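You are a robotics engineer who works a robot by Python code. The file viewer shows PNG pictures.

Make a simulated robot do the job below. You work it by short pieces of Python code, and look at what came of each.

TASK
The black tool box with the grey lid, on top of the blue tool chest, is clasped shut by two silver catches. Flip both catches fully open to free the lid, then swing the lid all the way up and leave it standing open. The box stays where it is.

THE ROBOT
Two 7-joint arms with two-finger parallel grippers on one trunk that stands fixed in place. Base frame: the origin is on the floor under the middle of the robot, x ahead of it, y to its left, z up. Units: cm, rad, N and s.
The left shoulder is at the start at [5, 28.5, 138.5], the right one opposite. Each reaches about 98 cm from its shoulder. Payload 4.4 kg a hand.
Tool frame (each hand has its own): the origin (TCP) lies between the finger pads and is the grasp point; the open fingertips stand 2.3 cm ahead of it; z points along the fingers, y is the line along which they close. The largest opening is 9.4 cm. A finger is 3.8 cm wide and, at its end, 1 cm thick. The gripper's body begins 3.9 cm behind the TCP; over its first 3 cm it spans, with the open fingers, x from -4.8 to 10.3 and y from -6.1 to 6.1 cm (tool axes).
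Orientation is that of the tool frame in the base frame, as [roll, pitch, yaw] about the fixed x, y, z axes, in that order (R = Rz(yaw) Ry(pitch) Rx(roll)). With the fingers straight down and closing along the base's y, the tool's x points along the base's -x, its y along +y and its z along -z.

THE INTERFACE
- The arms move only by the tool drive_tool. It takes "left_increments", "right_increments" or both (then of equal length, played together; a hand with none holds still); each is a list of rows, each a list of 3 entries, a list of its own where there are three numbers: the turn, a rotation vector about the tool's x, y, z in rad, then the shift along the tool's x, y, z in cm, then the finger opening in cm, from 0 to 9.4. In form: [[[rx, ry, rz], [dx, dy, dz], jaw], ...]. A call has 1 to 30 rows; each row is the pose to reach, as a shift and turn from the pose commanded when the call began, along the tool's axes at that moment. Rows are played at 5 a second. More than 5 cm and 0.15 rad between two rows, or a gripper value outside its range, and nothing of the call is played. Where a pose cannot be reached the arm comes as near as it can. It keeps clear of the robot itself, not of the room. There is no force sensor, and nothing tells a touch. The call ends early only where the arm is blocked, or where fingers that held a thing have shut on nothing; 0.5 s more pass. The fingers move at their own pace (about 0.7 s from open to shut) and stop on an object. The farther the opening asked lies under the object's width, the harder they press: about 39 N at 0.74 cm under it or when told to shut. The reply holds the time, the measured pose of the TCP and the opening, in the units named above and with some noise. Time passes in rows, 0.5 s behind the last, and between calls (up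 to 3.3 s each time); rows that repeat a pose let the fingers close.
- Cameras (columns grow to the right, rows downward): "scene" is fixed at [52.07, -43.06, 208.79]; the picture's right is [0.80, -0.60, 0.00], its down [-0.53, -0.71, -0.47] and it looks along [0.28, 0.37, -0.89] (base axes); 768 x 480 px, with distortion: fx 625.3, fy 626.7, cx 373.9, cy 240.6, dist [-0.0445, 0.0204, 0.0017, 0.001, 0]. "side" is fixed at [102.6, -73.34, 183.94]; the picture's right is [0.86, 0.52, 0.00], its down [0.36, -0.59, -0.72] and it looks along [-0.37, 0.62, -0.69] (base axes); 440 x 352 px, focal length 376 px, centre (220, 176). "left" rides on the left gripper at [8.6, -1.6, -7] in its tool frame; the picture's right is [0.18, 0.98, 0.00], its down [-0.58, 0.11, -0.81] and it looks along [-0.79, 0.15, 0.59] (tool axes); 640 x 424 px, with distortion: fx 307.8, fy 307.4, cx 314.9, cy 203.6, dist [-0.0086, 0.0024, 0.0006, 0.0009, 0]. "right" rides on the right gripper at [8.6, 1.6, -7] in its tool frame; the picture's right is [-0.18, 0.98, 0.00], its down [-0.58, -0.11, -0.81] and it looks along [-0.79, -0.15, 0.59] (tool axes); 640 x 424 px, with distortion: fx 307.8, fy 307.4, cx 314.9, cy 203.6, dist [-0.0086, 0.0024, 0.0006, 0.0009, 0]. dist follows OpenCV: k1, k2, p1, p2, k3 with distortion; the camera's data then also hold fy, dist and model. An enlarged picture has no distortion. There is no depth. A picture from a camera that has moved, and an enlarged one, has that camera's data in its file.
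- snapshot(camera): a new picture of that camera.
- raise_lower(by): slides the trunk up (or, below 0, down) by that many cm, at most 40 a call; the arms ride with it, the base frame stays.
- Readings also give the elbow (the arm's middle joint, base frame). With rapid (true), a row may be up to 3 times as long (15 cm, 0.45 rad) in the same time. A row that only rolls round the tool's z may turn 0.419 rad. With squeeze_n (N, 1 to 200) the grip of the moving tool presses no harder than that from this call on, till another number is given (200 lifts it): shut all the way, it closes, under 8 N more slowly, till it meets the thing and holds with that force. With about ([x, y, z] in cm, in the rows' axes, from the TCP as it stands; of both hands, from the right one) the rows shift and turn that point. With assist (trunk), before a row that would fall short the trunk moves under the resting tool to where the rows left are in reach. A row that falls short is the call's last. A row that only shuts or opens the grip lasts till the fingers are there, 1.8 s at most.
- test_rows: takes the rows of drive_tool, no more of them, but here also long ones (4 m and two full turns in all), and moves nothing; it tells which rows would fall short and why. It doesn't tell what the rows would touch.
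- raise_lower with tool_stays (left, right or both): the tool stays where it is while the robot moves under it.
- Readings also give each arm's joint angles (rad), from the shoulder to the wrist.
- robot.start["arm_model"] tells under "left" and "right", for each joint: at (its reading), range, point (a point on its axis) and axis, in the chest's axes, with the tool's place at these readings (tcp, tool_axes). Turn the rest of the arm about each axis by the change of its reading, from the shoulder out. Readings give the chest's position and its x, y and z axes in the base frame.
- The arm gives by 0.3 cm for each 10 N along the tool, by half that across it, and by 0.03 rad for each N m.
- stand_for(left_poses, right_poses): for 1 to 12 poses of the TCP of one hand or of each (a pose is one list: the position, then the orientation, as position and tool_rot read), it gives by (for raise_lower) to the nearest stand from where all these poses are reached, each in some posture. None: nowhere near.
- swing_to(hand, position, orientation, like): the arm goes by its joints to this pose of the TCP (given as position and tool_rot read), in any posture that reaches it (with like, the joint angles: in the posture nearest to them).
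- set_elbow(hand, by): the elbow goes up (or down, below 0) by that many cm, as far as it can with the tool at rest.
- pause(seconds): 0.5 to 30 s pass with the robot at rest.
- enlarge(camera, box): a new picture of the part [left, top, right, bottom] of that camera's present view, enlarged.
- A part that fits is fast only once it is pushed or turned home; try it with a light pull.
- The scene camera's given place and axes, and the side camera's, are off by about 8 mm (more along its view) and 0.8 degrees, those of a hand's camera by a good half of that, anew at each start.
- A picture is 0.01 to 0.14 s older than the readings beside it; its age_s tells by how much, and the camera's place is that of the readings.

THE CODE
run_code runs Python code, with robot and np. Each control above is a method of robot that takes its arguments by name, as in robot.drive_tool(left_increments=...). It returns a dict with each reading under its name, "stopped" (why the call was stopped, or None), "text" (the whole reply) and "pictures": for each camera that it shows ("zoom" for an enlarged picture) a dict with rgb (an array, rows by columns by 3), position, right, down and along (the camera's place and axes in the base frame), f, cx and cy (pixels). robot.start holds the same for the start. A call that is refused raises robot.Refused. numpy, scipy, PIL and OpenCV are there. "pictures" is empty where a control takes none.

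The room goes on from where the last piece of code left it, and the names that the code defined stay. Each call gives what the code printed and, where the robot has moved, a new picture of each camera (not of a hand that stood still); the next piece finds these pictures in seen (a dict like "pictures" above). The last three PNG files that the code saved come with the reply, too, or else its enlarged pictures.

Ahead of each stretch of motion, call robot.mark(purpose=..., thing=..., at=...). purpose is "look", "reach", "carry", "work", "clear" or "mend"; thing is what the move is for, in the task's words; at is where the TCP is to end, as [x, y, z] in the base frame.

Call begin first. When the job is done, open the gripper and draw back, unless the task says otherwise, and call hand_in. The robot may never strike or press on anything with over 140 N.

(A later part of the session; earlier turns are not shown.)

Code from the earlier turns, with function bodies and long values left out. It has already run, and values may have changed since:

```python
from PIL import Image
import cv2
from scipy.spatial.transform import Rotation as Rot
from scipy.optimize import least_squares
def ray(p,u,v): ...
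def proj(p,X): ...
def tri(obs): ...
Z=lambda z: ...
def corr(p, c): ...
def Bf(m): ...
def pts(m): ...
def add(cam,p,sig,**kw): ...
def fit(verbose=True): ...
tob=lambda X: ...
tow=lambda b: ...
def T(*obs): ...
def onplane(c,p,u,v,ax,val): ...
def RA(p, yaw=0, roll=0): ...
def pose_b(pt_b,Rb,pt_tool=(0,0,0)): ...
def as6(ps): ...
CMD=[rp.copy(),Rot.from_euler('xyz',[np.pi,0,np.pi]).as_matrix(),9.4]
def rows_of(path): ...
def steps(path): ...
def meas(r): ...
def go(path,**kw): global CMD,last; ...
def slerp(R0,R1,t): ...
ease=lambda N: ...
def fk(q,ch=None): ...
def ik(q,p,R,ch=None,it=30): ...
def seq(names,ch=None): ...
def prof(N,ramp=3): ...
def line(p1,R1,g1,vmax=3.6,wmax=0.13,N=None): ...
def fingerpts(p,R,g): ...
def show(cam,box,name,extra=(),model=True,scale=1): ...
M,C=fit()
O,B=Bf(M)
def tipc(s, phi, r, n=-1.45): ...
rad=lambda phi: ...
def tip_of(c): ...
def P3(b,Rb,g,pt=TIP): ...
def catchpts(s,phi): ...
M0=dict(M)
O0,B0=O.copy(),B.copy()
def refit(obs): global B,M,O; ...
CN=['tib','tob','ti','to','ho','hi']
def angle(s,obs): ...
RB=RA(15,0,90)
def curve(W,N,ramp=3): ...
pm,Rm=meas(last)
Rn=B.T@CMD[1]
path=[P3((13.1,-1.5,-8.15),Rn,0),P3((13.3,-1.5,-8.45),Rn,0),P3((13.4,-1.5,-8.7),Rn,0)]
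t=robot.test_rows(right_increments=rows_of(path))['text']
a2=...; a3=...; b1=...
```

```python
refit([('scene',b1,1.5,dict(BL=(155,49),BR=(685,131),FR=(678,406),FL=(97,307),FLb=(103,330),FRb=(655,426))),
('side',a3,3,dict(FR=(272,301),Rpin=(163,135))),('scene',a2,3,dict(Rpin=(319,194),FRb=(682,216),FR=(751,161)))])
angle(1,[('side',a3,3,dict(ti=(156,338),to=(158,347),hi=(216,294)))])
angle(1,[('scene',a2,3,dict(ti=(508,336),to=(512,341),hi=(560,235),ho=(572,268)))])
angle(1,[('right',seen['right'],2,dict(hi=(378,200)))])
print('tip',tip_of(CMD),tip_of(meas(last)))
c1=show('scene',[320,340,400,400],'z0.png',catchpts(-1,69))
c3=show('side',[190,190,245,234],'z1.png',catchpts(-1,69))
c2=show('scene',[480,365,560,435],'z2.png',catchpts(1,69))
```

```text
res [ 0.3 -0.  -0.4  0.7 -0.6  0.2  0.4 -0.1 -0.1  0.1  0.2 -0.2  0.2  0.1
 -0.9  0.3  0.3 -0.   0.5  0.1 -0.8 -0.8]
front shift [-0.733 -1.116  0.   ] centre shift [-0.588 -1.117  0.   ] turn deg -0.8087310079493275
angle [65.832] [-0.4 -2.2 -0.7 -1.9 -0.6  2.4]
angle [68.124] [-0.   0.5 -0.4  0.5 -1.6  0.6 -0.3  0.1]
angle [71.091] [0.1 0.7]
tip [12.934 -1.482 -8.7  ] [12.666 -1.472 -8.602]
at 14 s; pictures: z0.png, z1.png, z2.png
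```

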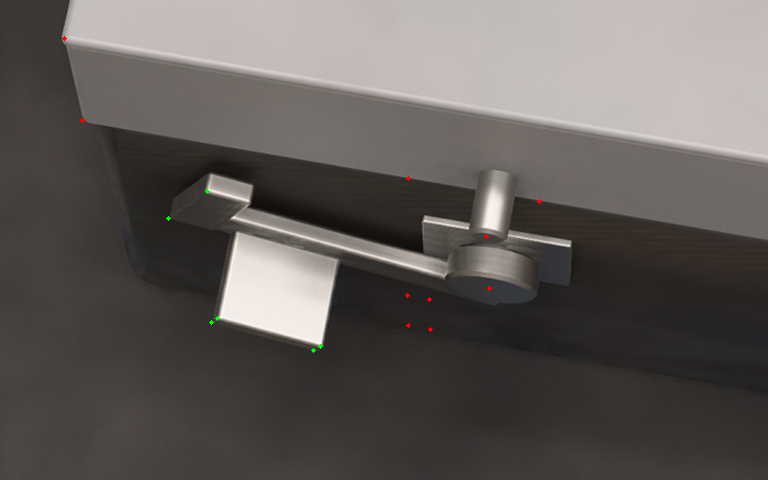

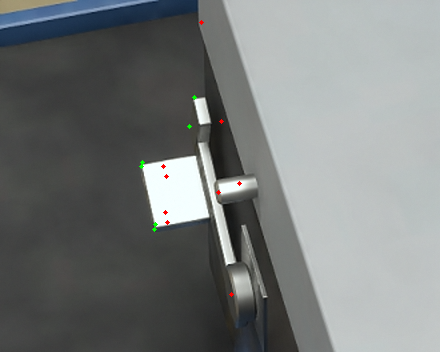

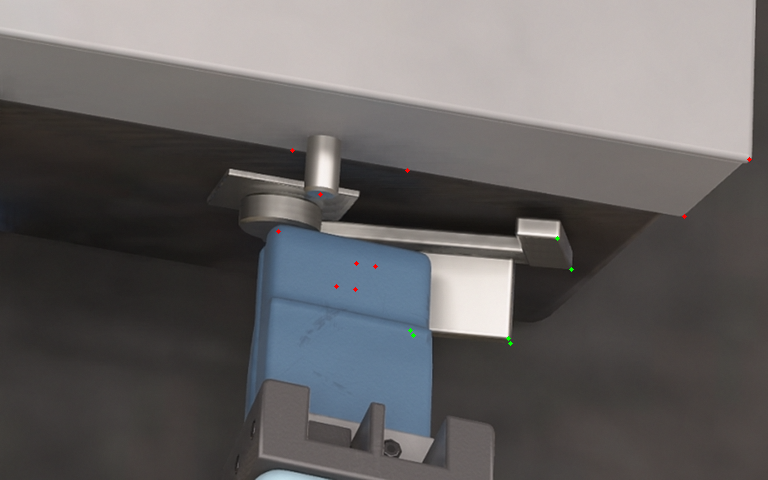

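```python
for nm,p,e in(('L',c1,[(246,207),(446,261)]),('R',c2,[(323,221),(516,237)])):
    A_,B_=[onplane('scene',p,u,v,1,-0.45) for u,v in e];d=B_-A_
    print(nm,A_,B_,90-np.degrees(np.arctan(abs(d[2]/d[0]))))
def edgefit(p,A_,B_,w=4):
    im=cv2.GaussianBlur(cv2.cvtColor(p['rgb'],cv2.COLOR_RGB2GRAY).astype(np.float32),(0,0),1.0)
    g=np.abs(np.gradient(im,axis=0));xs=np.arange(A_[0],B_[0]);ys=[]
    for x in xs:
        y=int(round(np.interp(x,[A_[0],B_[0]],[A_[1],B_[1]])));ww=g[y-w:y+w+1,x]**2;ys.append((ww*np.arange(y-w,y+w+1)).sum()/ww.sum())
    k=np.polyfit(xs,ys,1);return [(x,np.polyval(k,x)) for x in(xs[0],xs[-1])]
for nm,p,e in(('L',c1,[(260,211),(415,253)]),('R',c2,[(345,223),(508,236)])):
    e=edgefit(p,*e);A_,B_=[onplane('scene',p,u,v,1,-0.45) for u,v in e];d=B_-A_
    print(nm,A_,B_,np.degrees(np.arctan(d[2]/d[0])))
for nm,p,e in(('L lid edge',c1,[(110,127),(460,188)]),('R lid edge',c2,[(360,162),(650,211)])):
    e=edgefit(p,*e);A_,B_=[onplane('scene',p,u,v,1,0) for u,v in e];d=B_-A_
    print(nm,A_,B_,np.degrees(np.arctan(d[2]/d[0])))
d1=show('side',[205,225,255,270],'z0.png',[tow((u,n,z)) for u in(-3.5,3.5) for n in(0,-1.4) for z in(-4.7,-5.35)],model=False)
d2=show('scene',[405,355,480,400],'z1.png',[tow((u,n,z)) for u in(-3.5,3.5) for n in(0,-1.4) for z in(-4.7,-5.35)],model=False)
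```

```text
L [-16.472  -0.45   -8.096] [-12.185  -0.45   -9.559] 71.1569157335209
R [12.258 -0.45  -9.478] [16.614 -0.45  -7.939] 70.5416354700926
L [-16.174  -0.45   -8.174] [-12.876  -0.45   -9.338] -19.43192979443037
R [12.759 -0.45  -9.285] [16.415 -0.45  -8.013] 19.186631850515706
L lid edge [-19.333   0.     -5.481] [-11.976   0.     -5.463] 0.1431557057624498
R lid edge [12.292  0.    -5.405] [19.112  0.    -5.379] 0.21821934108655427
at 14 s; pictures: z0.png, z1.png
```

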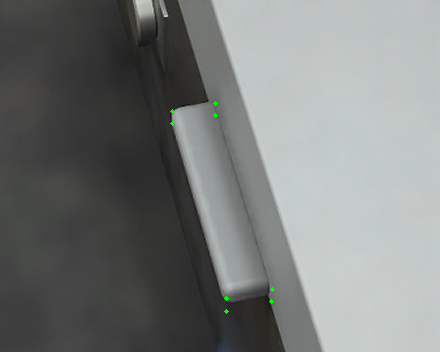

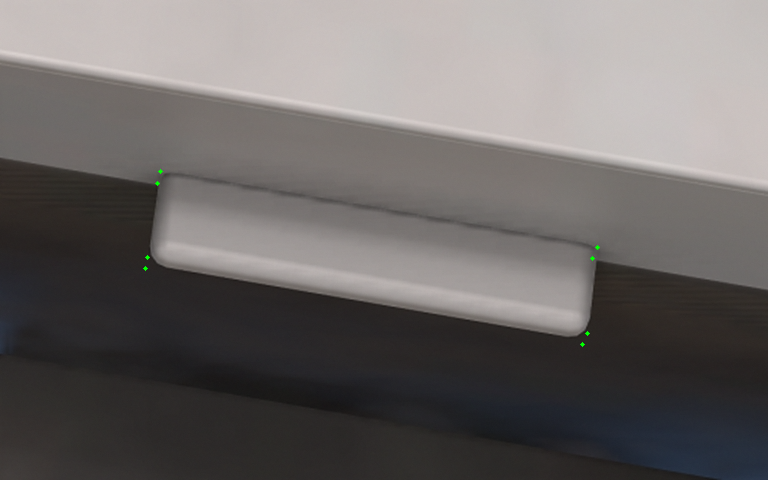

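```python
HN=np.array([20.7,-5.4]);UL=-0.8
def lidpt(nz,th,u=0):
    t=np.radians(th);d=np.array(nz)-HN
    return np.array([u,HN[0]+d[0]*np.cos(t)+d[1]*np.sin(t),HN[1]-d[0]*np.sin(t)+d[1]*np.cos(t)])
LC=(-0.55,-5.1)
def lidpose(th,g):
    d=np.interp(th,[0,10,20,30,45,55],[0.25,0.45,0.72,1.0,1.5,1.8])
    p=np.interp(th,[0,55,110],[0,0,20]);y=np.interp(th,[0,60,110],[0,0,-14])
    return P3(lidpt(LC,th,UL),RA(p,y,90),g,(0,0,2.3-d))
a=tip_of(CMD);Rn=B.T@CMD[1];RL=RA(0,0,90)
Wp,s=curve([a,a+[-0.5,-0.4,1.3],a+[-2.0,-2.6,2.1],(4,-4.0,-5.5),(UL+0.6,-3.2,-5.15),(UL,-2.4,-5.1)],10)
path=[P3(w,slerp(Rn,RL,max(0,(t-0.08)/0.92)),np.interp(t,[0.15,0.6],[0,2.4])) for w,t in zip(Wp,s)]
print(Wp,[round(p[2],2) for p in path],steps(path))
ext=[lidpose(t,2.4) for t in range(0,115,8)]
print(robot.test_rows(right_increments=rows_of(path+ext))['text'])
q=np.array(last['right_joint angles'])
for p,R,g in path+ext:
    q,e=ik(q,p,R);print(np.round(q,2),np.round(tob(fk(q)[2][3])))
```

```text
[[12.776 -1.574 -8.135]
 [12.289 -2.074 -7.254]
 [11.213 -3.962 -6.691]
 [ 9.466 -4.076 -6.244]
 [ 7.17  -4.055 -5.875]
 [ 4.755 -4.017 -5.582]
 [ 2.446 -3.88  -5.356]
 [ 0.428 -3.45  -5.2  ]
 [-0.51  -2.889 -5.124]
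 [-0.8   -2.4   -5.1  ]] [np.float64(0.0), np.float64(0.0), np.float64(0.43), np.float64(1.15), np.float64(1.87), np.float64(2.4), np.float64(2.4), np.float64(2.4), np.float64(2.4), np.float64(2.4)] (np.float64(2.413482355543946), 0.03873082236124888)
every row is in reach
[ 0.83  0.59 -0.7   0.89 -0.99  0.68 -2.97] [-15. -49.   2.]
[ 0.82  0.62 -0.71  0.95 -0.99  0.66 -2.95] [-14. -50.   2.]
[ 0.76  0.66 -0.67  1.04 -0.96  0.64 -2.95] [-15. -53.   1.]
[ 0.71  0.67 -0.64  1.11 -0.94  0.61 -2.96] [-15. -54.   0.]
[ 0.66  0.68 -0.62  1.2  -0.92  0.57 -2.97] [-16. -55.  -1.]
[ 0.6   0.68 -0.6   1.27 -0.91  0.53 -2.99] [-17. -56.  -2.]
[ 0.56  0.67 -0.57  1.34 -0.89  0.5  -3.01] [-18. -57.  -3.]
[ 0.52  0.65 -0.55  1.38 -0.89  0.47 -3.04] [-19. -57.  -4.]
[ 0.5   0.63 -0.53  1.39 -0.88  0.47 -3.06] [-20. -57.  -5.]
[ 0.51  0.62 -0.53  1.39 -0.88  0.46 -3.07] [-20. -56.  -5.]
[ 0.54  0.58 -0.55  1.35 -0.89  0.46 -3.07] [-20. -54.  -5.]
[ 0.59  0.62 -0.6   1.39 -0.91  0.42 -2.99] [-18. -54.  -3.]
[ 0.65  0.65 -0.65  1.42 -0.93  0.38 -2.91] [-17. -54.  -1.]
[ 0.72  0.67 -0.72  1.43 -0.96  0.35 -2.82] [-15. -53.   0.]
[ 0.8   0.67 -0.78  1.42 -0.98  0.32 -2.75] [-14. -52.   2.]
[ 0.89  0.66 -0.85  1.4  -1.01  0.3  -2.68] [-13. -50.   4.]
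[ 0.97  0.64 -0.91  1.36 -1.03  0.28 -2.62] [-12. -48.   6.]
[ 1.04  0.6  -0.96  1.3  -1.05  0.28 -2.57] [-12. -46.   8.]
[ 1.17  0.58 -1.12  1.25 -1.11  0.24 -2.42] [-11. -44.  12.]
[ 1.32  0.55 -1.32  1.19 -1.17  0.17 -2.22] [-10. -41.  16.]
[ 1.45  0.49 -1.52  1.11 -1.21  0.12 -2.03] [-10. -38.  20.]
[ 1.55  0.4  -1.68  1.01 -1.22  0.1  -1.88] [-12. -35.  24.]
[ 1.59  0.3  -1.77  0.88 -1.21  0.13 -1.8 ] [-14. -31.  25.]
[ 1.58  0.19 -1.78  0.72 -1.19  0.19 -1.79] [-16. -27.  25.]
[ 1.53  0.06 -1.67  0.49 -1.16  0.29 -1.93] [-20. -23.  23.]
at 14 s; pictures: scene, side
```

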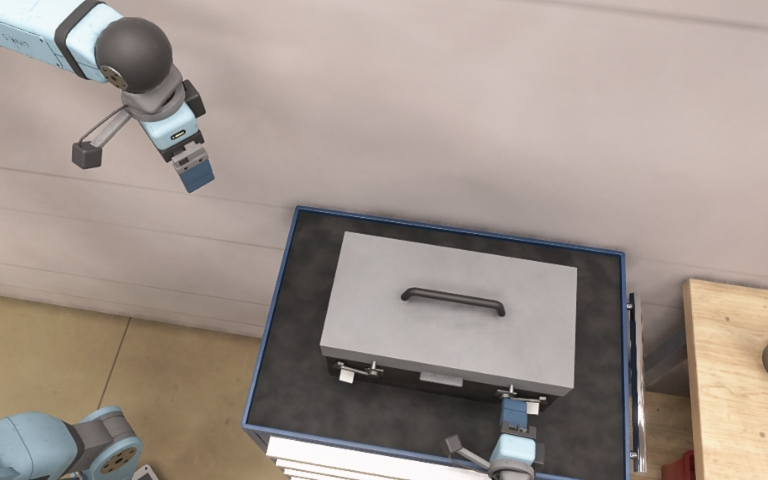

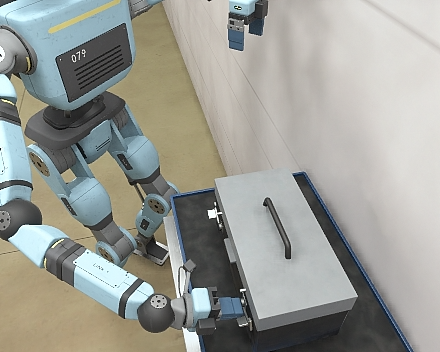

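```python
path=[(p,R,0 if i<3 else 2.4) for i,(p,R,g) in enumerate(path)]
robot.mark(purpose='reach',thing='lip of the grey lid',at=[float(x) for x in lidpose(0,2.4)[0]])
go(path)
pm,Rm=meas(last);fp=fingerpts(pm,Rm,2.4)
lip=lambda th:[tow(lidpt((n,z),th,u)) for u in(-3.5,3.5) for n in(0,-1.4) for z in(-4.7,-5.35)]
b1=show('scene',[300,210,590,420],'z0.png',catchpts(-1,69)+catchpts(1,69))
a1=show('right',[200,40,440,250],'z1.png',fp+lip(0),model=False)
a3=show('side',[195,225,255,275],'z2.png',fp+lip(0),model=False)
```

```text
stopped None | t 16.9 | tcp box [-0.968 -4.699 -5.162] err box [-0.168  0.001 -0.062] rot err [-0.004  0.001  0.001] grip 2.41 q [0.457, 0.541, -0.394, 1.391, -1.073, 0.541, -2.971] elbow [-22.177 -54.649  -7.212] chest [-0.09, 0.02, 138.46]
at 17 s; pictures: scene, right, side, z0.png, z1.png, z2.png
```

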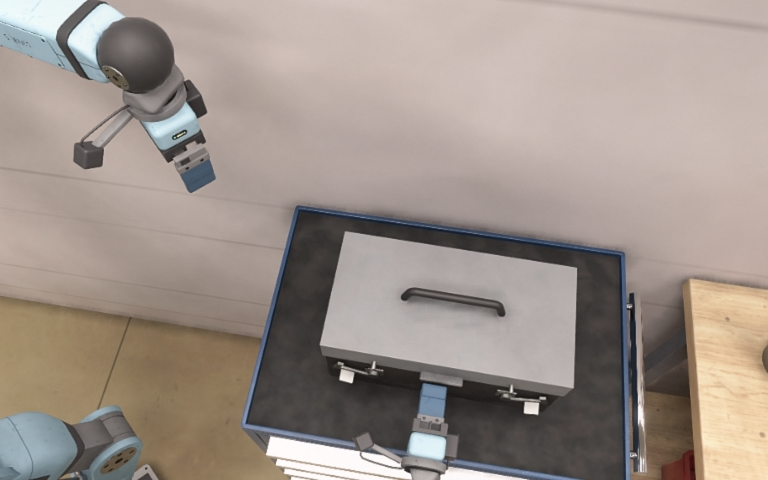

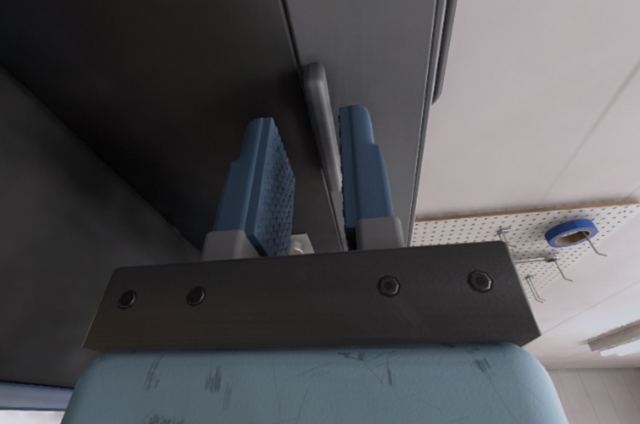

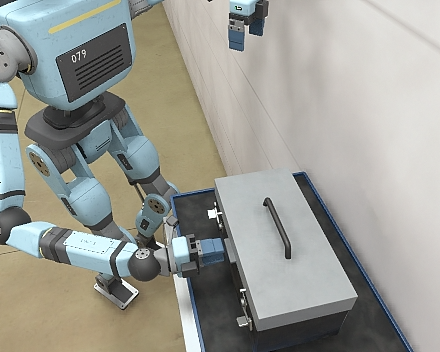

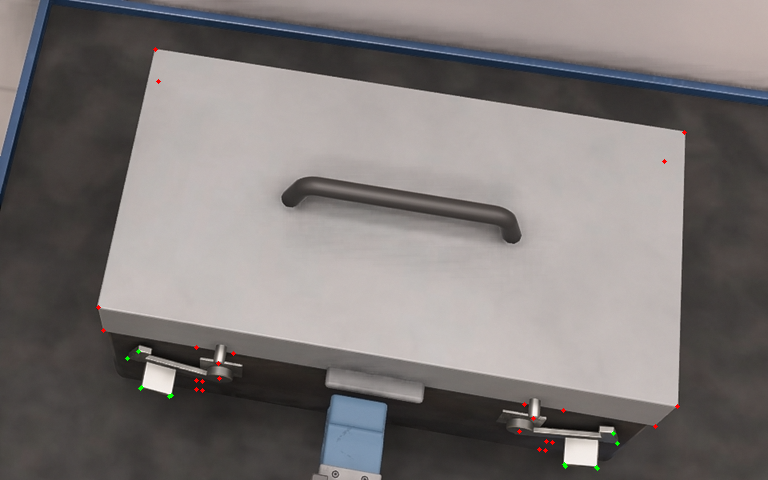

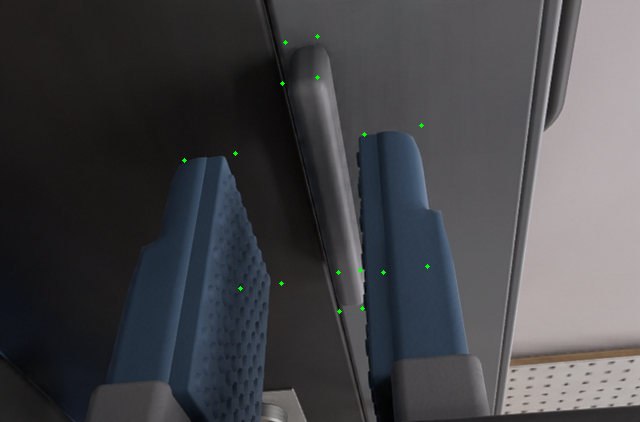

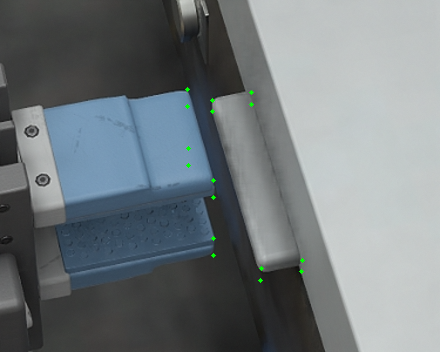

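```python
path=[P3((UL,-1.7,-5.1),RL,2.4),P3((UL,-0.7,-5.05),RL,2.4),P3((UL,-0.25,-4.9),RL,2.4)]+[lidpose(t,2.4) for t in(2.5,6,10.5,15.5,20.5,25.5,30,33)]
print(steps(path),robot.test_rows(right_increments=rows_of(path))['text'])
robot.mark(purpose='work',thing='grey lid',at=[float(x) for x in path[-1][0]])
go(path)
def lidpts(th): return [tow(lidpt((n,z),th,u)) for u in(-M['W'],M['W']) for n in(0,M['D']) for z in(0,-M['Hl'])]
pm,Rm=meas(last);fp=fingerpts(pm,Rm,2.4)
b1=show('scene',[300,200,610,430],'z0.png',lidpts(31)+catchpts(-1,69)+catchpts(1,69),model=False)
a1=show('right',[200,40,440,250],'z1.png',lip(31),model=False)
b2=show('side',[200,110,420,352],'z2.png',lidpts(31),model=False,scale=2)
```

```text
(np.float64(1.9148135252520535), 1.7899105730886556e-17) every row is in reach
stopped None | t 19.4 | tcp box [-0.753  1.91   6.348] err box [ 0.047  0.069 -0.077] rot err [-0.003  0.001  0.001] grip 2.4 q [0.728, 0.592, -0.607, 1.417, -1.243, 0.421, -2.599] elbow [-15.963 -50.67   -0.632] chest [-0.11, 0.0, 138.46]
at 19 s; pictures: scene, right, side, z0.png, z1.png, z2.png
```

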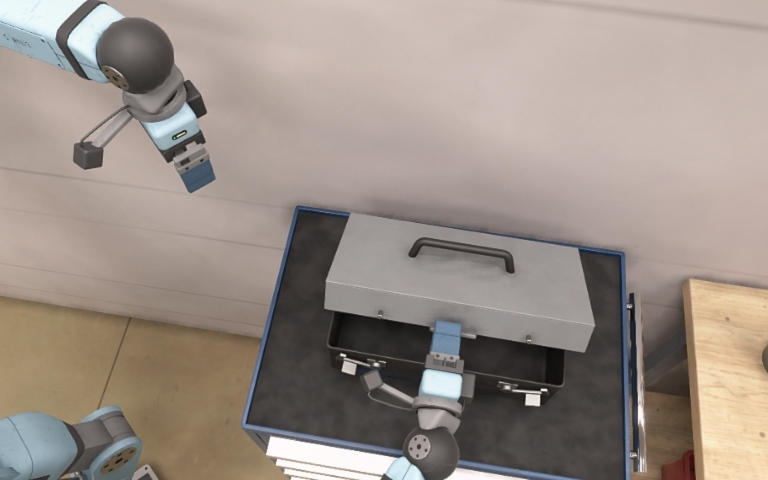

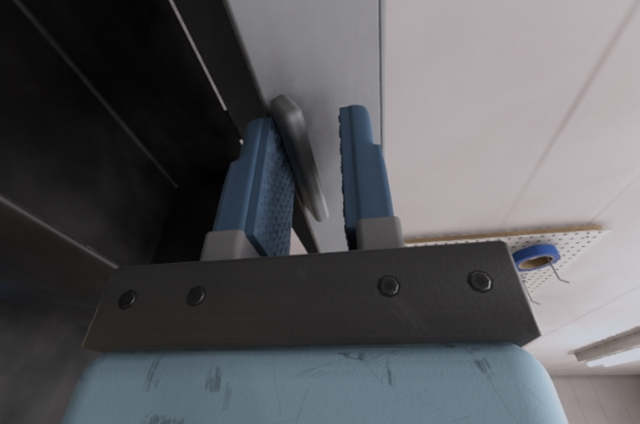

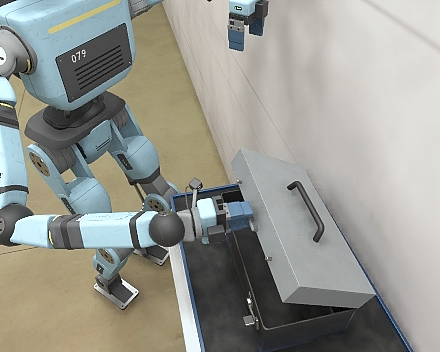

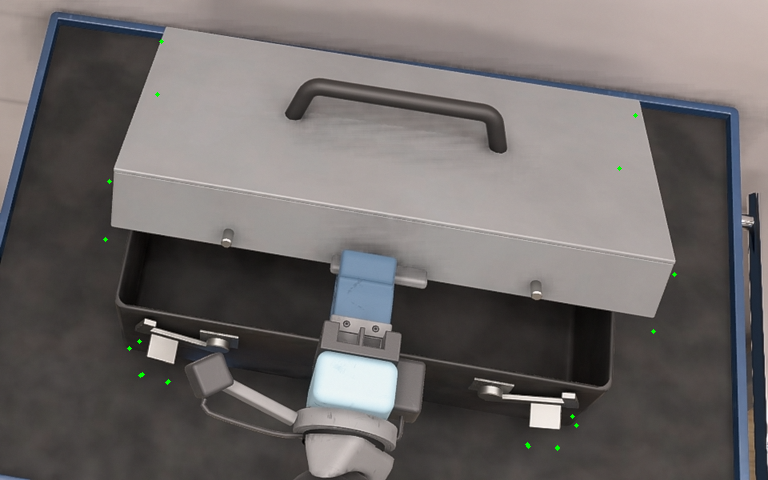

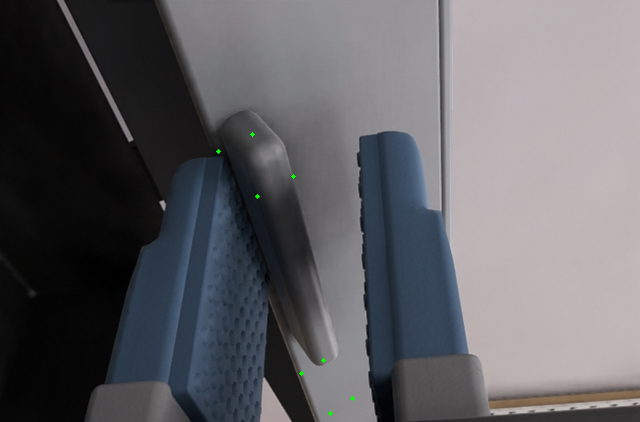

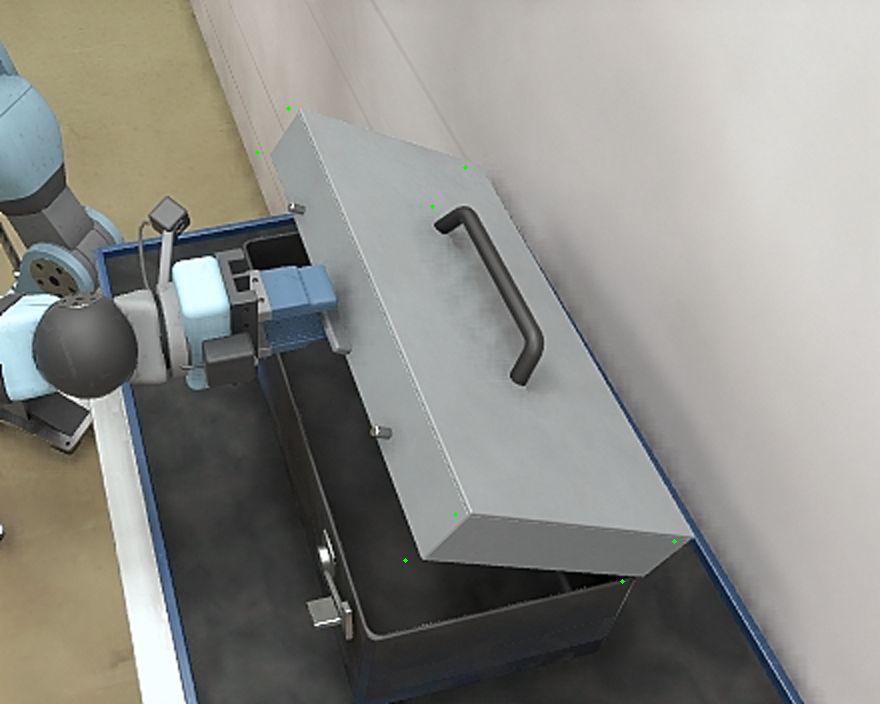

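```python
def zoomsave(cam,box,name,gam=1.0,scale=1):
    p=Z(robot.enlarge(camera=cam,box=box));im=(255*(p['rgb']/255.)**gam).astype(np.uint8)
    if scale!=1: im=cv2.resize(im,None,fx=scale,fy=scale,interpolation=cv2.INTER_CUBIC)
    Image.fromarray(im).save(name);return p
e1=zoomsave('right',[0,0,420,280],'z0.png',0.45,1.5)
e2=zoomsave('side',[218,192,278,240],'z1.png',0.8,2)
e3=zoomsave('left',[0,0,330,220],'z2.png',0.6,1.5)
LN=['FL','FLb','BL','BLb','FR','FRb','BR','BRb']
def fitlid(obs,th0,hinge=False,apply=True):
    global M,O,B,HN
    keep=(dict(M),O.copy(),B.copy(),HN.copy())
    def setx(x):
        global M,O,B,HN
        M=dict(M);M.update(Ox=x[0],Oy=x[1],yaw=x[2]);O,B=Bf(M)
        if hinge: HN=np.array(x[4:6])
    def res(x):
        setx(x);Q=dict(zip(LN,lidpts(x[3])))
        for s,k in((-1,'L'),(1,'R')):
            Q.update({k+c:X for c,X in zip(CN,catchpts(s,68.2))});Q[k+'piv']=tow((s*M['uc'],M['npiv'],M['zpiv']))
            Q[k+'pin']=tow(lidpt((M['npin'],M['zpin']),x[3],s*M['uc']))
        r=[]
        for cam,p,sg,sc,d in obs:
            for k,uv in d.items(): r+=list((proj(corr(p,C[cam]),Q[k])[0]-((np.array(uv)+0.5)/sc-0.5))/sg)
        if hinge: r+=list((x[4:6]-keep[3])/1.0)
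        return np.array(r)
    f=least_squares(res,[M['Ox'],M['Oy'],M['yaw'],th0]+(list(HN) if hinge else []),x_scale='jac');setx(f.x)
    print('res',np.round(f.fun,1));print('lid',f.x[3],'hinge',HN,'sd',np.sqrt(np.diag(np.linalg.inv(f.jac.T@f.jac))))
    print('centre shift',(tow([0,10.3,0])-O0)@B0-[0,10.3,0],'turn deg',np.degrees(M['yaw']-M0['yaw']))
    if not apply: M,O,B,HN=keep
    return f.x[3]
ob=[('scene',b1,1.5,1,dict(FL=(115,168),FLb=(111,226),BL=(166,27),BR=(640,99),FR=(675,261),FRb=(654,317),Lti=(147,359),Ltib=(173,364),Rti=(559,429),Rtib=(530,427),Rpiv=(489,395),Lpiv=(217,349),Lpin=(226,243),Rpin=(537,295))),
('side',b2,1,2,dict(FL=(301,109),FLb=(271,155),FR=(472,514),FRb=(421,558),BR=(693,538),BRb=(643,577)))]
fitlid(ob,31,True,False);th=fitlid(ob,31)
def tolid(b,th):
    t=np.radians(th);d=np.array(b)[1:]-HN
    return HN+np.array([d[0]*np.cos(t)-d[1]*np.sin(t),d[0]*np.sin(t)+d[1]*np.cos(t)])
print('lower tip in lid',tolid(tob(pm+Rm@np.array([0,-1.2,2.3])),th),'upper',tolid(tob(pm+Rm@np.array([0,1.2,2.3])),th))
```

```text
res [-0.6  0.2 -0.3 -0.2 -0.1 -0.4 -1.   0.6  0.3 -0.3  0.2  0.  -0.  -1.6
  0.2  0.1  0.2 -0.  -0.2 -0.2  0.3  1.3 -0.   0.3  0.   0.3 -0.   0.5
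  0.1 -0.1 -0.1 -0.8  0.1 -0.1  0.9  1.1  0.4 -0.3 -0.1  0.1  0.5  0.1]
lid 29.50961318915818 hinge [21.188 -5.348] sd [0.042 0.04  0.002 0.255 0.195 0.173]
centre shift [-0.426  0.29   0.   ] turn deg -0.855059701429271
res [-0.5  0.1 -0.2 -0.1 -0.2  0.6 -1.8  1.4 -0.3 -0.6 -0.2 -0.1 -0.1 -1.7
  0.1 -0.   0.2 -0.2 -0.2 -0.4  0.3  1.1 -0.   0.2  0.   0.3 -0.3  0.3
  0.4  0.5  0.1 -0.3  0.6  0.3  1.2  1.5 -0.1  0.5 -0.7  0.8]
lid 29.884995905471214 hinge [20.7 -5.4] sd [0.034 0.036 0.002 0.165]
centre shift [-0.437  0.31   0.   ] turn deg -0.8265543924766494
lower tip in lid [-0.092 -5.175] upper [-1.293 -3.098]
at 19 s; pictures: z0.png, z1.png, z2.png
```

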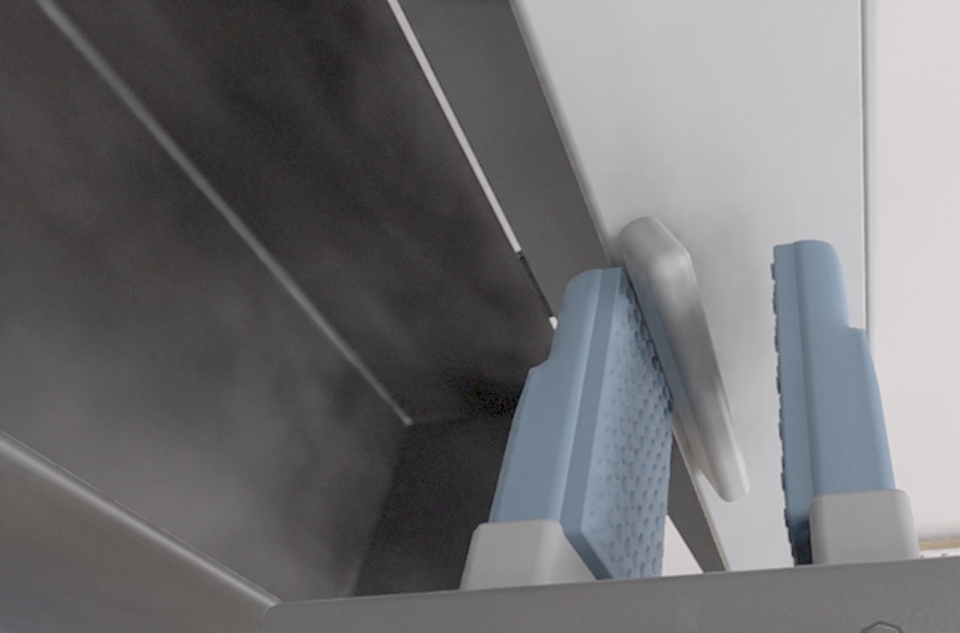

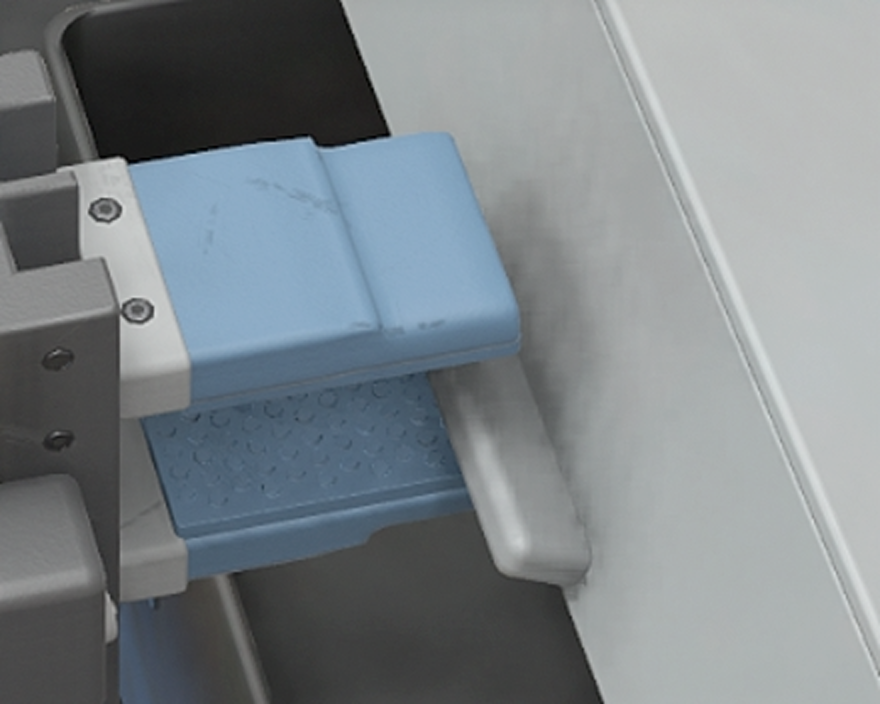

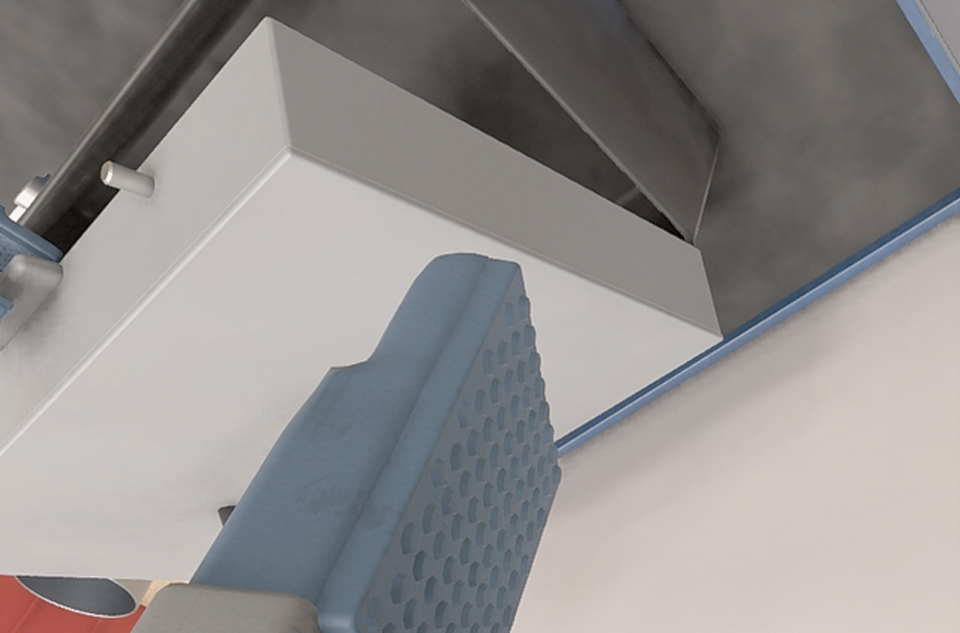

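```python
HN=np.array([21.1,-5.38]);th=fitlid(ob,31)
low0=tolid(tob(CMD[0]+CMD[1]@np.array([0,-1.2,2.3])),th);print('cmd lower tip',low0)
def RY(p,psi): return RA(p,0,90)@Rot.from_euler('y',-psi,degrees=True).as_matrix()
print(RY(0,20))
def lowpose(th,nz,p,psi,g,uc=-2.4):
    # leading (left) corner of the lower fingertip at lid point nz; uc is that corner's place along the box
    R=RY(p,psi);f=np.radians(psi);rr=0.3
    return P3(lidpt(nz,th,uc),R,g,(1.9-rr+rr*np.sin(f),-g/2,2.3-rr+rr*np.cos(f)))
u0=tob(CMD[0])[0]-1.6
ths=th+(64-th)*prof(9)
path=[lowpose(t,(np.interp(t,[th,64],[low0[0],-0.42]),low0[1]),0,0,2.4,u0) for t in ths]
print(u0,steps(path))
for psi in(10,15,20):
    ext=[lowpose(t,(4.8,-5.35),t-60,np.interp(t,[70,100],[0,psi]),6.1,u0) for t in(68,75,80,85,90,95,98,101,104,107,110)]
    print(psi,robot.test_rows(right_increments=rows_of(path+ext))['text'],[round(np.linalg.norm(p-16.2*R[:,2]-[5,-28.5,138.5]),1) for p,R,g in ext])
```

```text
res [-0.6  0.2 -0.2 -0.2 -0.1 -0.3 -1.1  0.7  0.1 -0.4  0.1 -0.  -0.  -1.6
  0.1  0.1  0.2 -0.  -0.2 -0.2  0.3  1.3 -0.   0.4  0.   0.3 -0.1  0.4
  0.1  0.  -0.  -0.7  0.2  0.   0.9  1.2  0.4 -0.1 -0.2  0.3]
lid 29.56051762171321 hinge [21.1  -5.38] sd [0.034 0.036 0.002 0.163]
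centre shift [-0.428  0.29   0.   ] turn deg -0.8511292976177864
cmd lower tip [-0.109 -5.217]
[[-0.94  -0.     0.342]
 [ 0.342  0.     0.94 ]
 [-0.     1.     0.   ]]
-2.532116307049871 (np.float64(2.0106316836108333), 0.0007399897519288762)
10 right hand would fall short: row 19, 20 (row 19: the arm is stretched; short by 1.1 cm and 0.052 rad; no clear posture reaches the last pose from here; with assist the robot looks for a place from which the rows are in reach) [np.float64(71.5), np.float64(72.8), np.float64(73.9), np.float64(75.2), np.float64(76.8), np.float64(78.4), np.float64(79.5), np.float64(80.7), np.float64(82.1), np.float64(83.4), np.float64(84.8)]
15 right hand would fall short: row 19, 20 (row 19: the arm is stretched; short by 0.4 cm and 0.017 rad; no clear posture reaches the last pose from here; with assist the robot looks for a place from which the rows are in reach) [np.float64(71.5), np.float64(72.6), np.float64(73.6), np.float64(74.7), np.float64(76.2), np.float64(77.8), np.float64(78.8), np.float64(80.0), np.float64(81.3), np.float64(82.7), np.float64(84.1)]
20 right hand would fall short: row 20 (row 20: the arm is stretched; short by 1.1 cm and 0.052 rad; no clear posture reaches the last pose from here; with assist the robot looks for a place from which the rows are in reach) [np.float64(71.5), np.float64(72.4), np.float64(73.2), np.float64(74.3), np.float64(75.6), np.float64(77.2), np.float64(78.2), np.float64(79.3), np.float64(80.7), np.float64(82.1), np.float64(83.4)]
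at 19 s; pictures: scene, side
```

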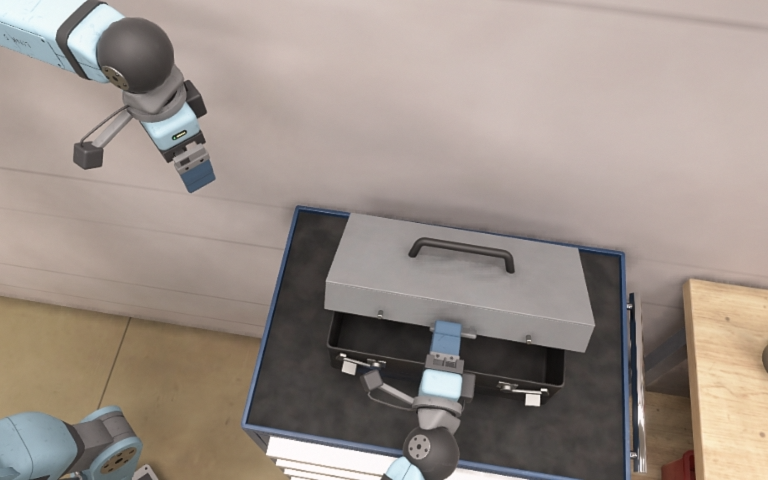

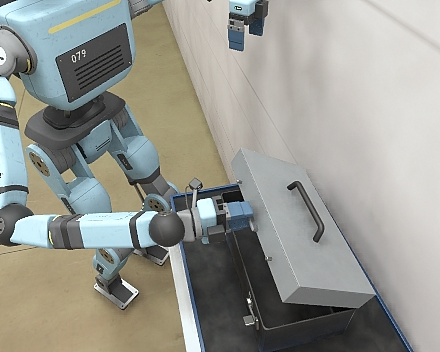

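```python
robot.mark(purpose='work',thing='grey lid',at=[float(x) for x in path[-1][0]])
go(path)
pm,Rm=meas(last)
b1=show('scene',[290,150,640,430],'z0.png',lidpts(64)+catchpts(-1,68.2)+catchpts(1,68.2),model=False,scale=1.5)
a1=show('right',[140,20,460,250],'z1.png',lip(64),model=False)
b2=show('side',[200,90,430,352],'z2.png',lidpts(64),model=False,scale=2)
```

```text
stopped None | t 21.6 | tcp box [-0.992  9.445 15.288] err box [-0.059 -0.068  0.054] rot err [-0.002  0.003  0.002] grip 2.4 q [1.009, 0.487, -0.777, 1.253, -1.353, 0.393, -2.391] elbow [-13.878 -43.601   5.918] chest [-0.07, 0.03, 138.5]
at 22 s; pictures: scene, right, side, z0.png, z1.png, z2.png
```

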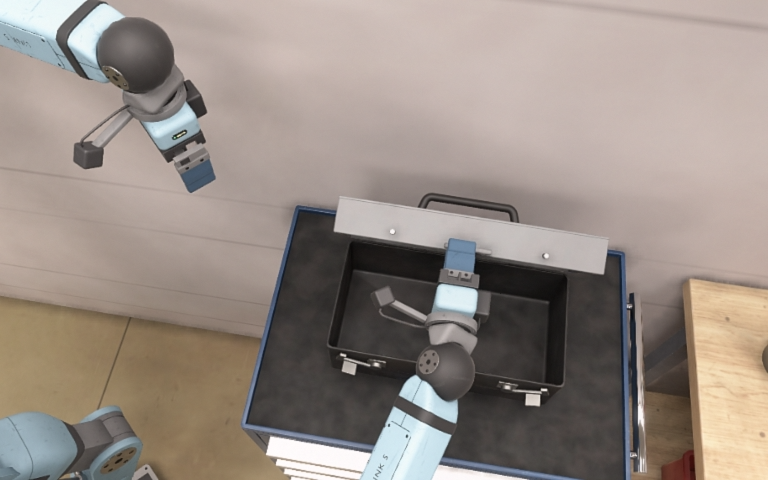

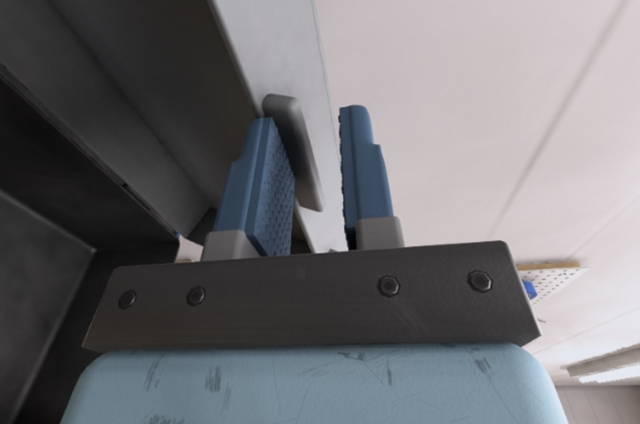

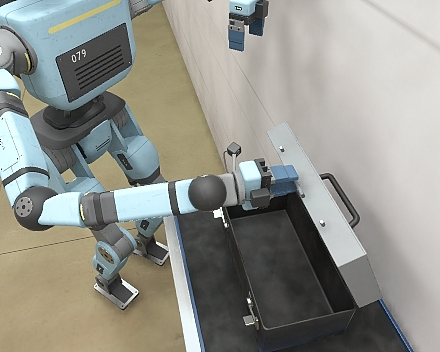

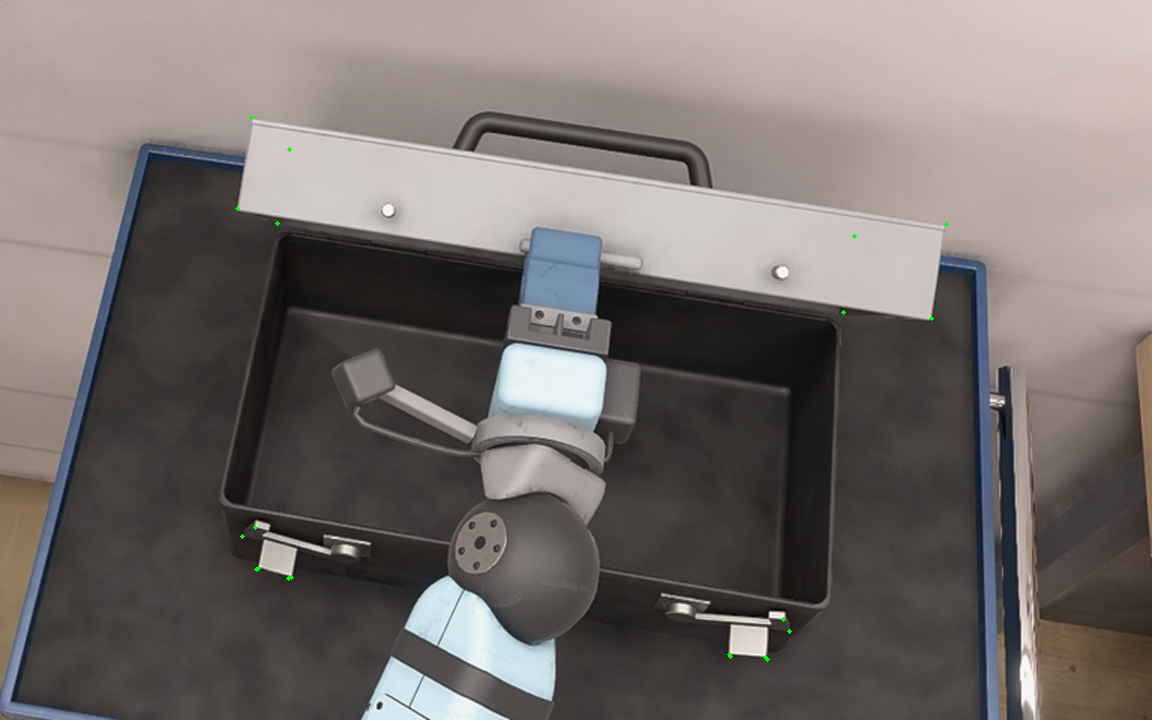

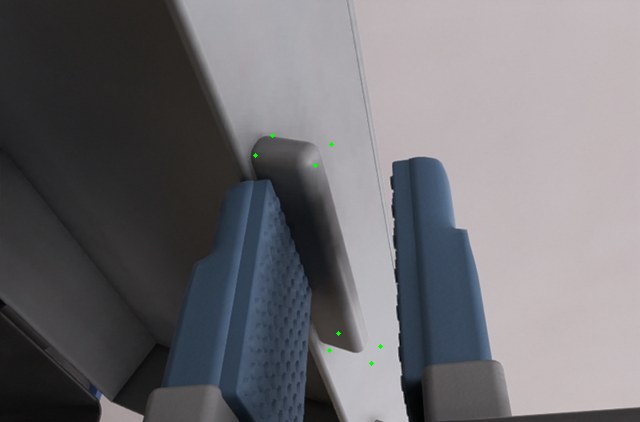

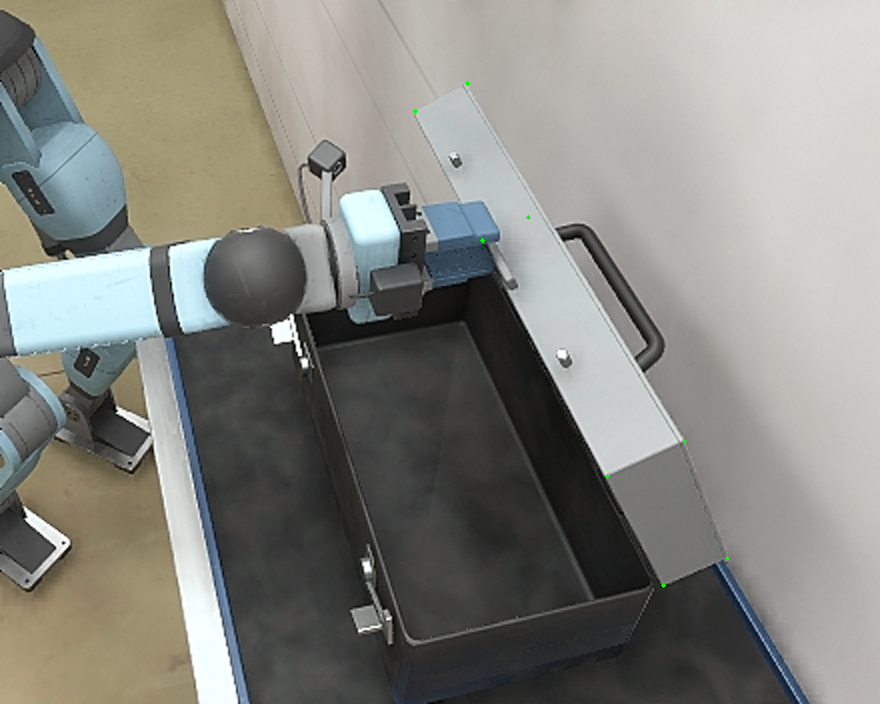

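```python
ob=[('scene',b1,1.5,1.5,dict(FL=(252,119),FLb=(238,209),FR=(944,226),FRb=(931,319),Lti=(259,569),Ltib=(293,576),Rti=(765,656),Rtib=(729,654),Rpiv=(679,614),Lpiv=(345,557),Lpin=(388,210),Rpin=(782,272))),
('side',b2,1,2,dict(FL=(466,85),FLb=(414,112),FR=(681,440),FRb=(607,476),BR=(725,558),BRb=(663,585),Rpin=(563,354),Lpin=(454,157)))]
fitlid(ob,64,True,False);th=fitlid(ob,64)
WB=(0.35,-5.35);LT=(-1.35,-4.6)
for k,v in(('Wb',WB),('Lt',LT)): print(k,'in tool',Rm.T@(tow(lidpt(v,th,-1))-pm))
p0,R0,_=CMD
path=[(p0+R0@np.array([0,y,z]),R0,3.0) for y,z in((-0.4,-0.05),(-0.85,-0.05),(-1.05,0.1),(-1.05,0.8),(-1.05,1.5),(-1.03,1.9))]
robot.mark(purpose='reach',thing='front edge of the grey lid',at=[float(x) for x in path[-1][0]])
go(path)
pm,Rm=meas(last)
b1=show('scene',[290,150,640,430],'z0.png',lidpts(th)+catchpts(-1,68.2)+catchpts(1,68.2),model=False,scale=1.5)
a1=show('right',[140,20,460,250],'z1.png',lip(th),model=False)
b2=show('side',[260,150,330,210],'z2.png',lip(th),model=False,scale=2)
```

```text
res [-0.5  0.2 -0.7  0.4  0.4 -0.3 -0.1  0.  -0.3 -0.9 -1.   0.1  0.2 -0.2
  0.  -0.6  0.3  1.  -0.2  0.5 -0.3  0.2  0.3  0.   0.1 -0.5  0.  -0.
  1.3  0.8 -0.5  0.4  0.7  0.1 -0.4  0.4 -0.1  0.4 -0.1 -0.9 -0.1  0.1]
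lid 64.05213237592595 hinge [20.96  -5.281] sd [0.052 0.05  0.002 0.316 0.102 0.112]
centre shift [-0.455  0.37   0.   ] turn deg -0.8061950275195581
res [-0.4  0.  -0.7  0.2  0.6 -0.2 -0.   0.1 -0.4 -0.8 -1.1  0.2  0.1  0.1
 -0.1 -0.3  0.2  1.3 -0.3  0.7 -0.3  0.1  0.3  0.1  0.2 -0.6  0.1 -0.1
  1.2  0.7 -0.6  0.4  1.5 -0.2  0.4  0.1 -0.2  0.4 -0.1 -1. ]
lid 63.65878301754262 hinge [21.1  -5.38] sd [0.044 0.048 0.002 0.165]
centre shift [-0.454  0.334  0.   ] turn deg -0.8514703080212344
Wb in tool [ 0.022 -2.064  2.514]
Lt in tool [ 0.026 -0.207  2.435]
stopped None | t 23.0 | tcp box [-0.824 11.42  14.258] err box [0.082 0.05  0.054] rot err [-0.002  0.003  0.002] grip 3.01 q [1.012, 0.429, -0.756, 1.182, -1.332, 0.407, -2.464] elbow [-14.712 -41.354   5.538] chest [-0.07, 0.03, 138.5]
at 23 s; pictures: scene, right, side, z0.png, z1.png, z2.png
```

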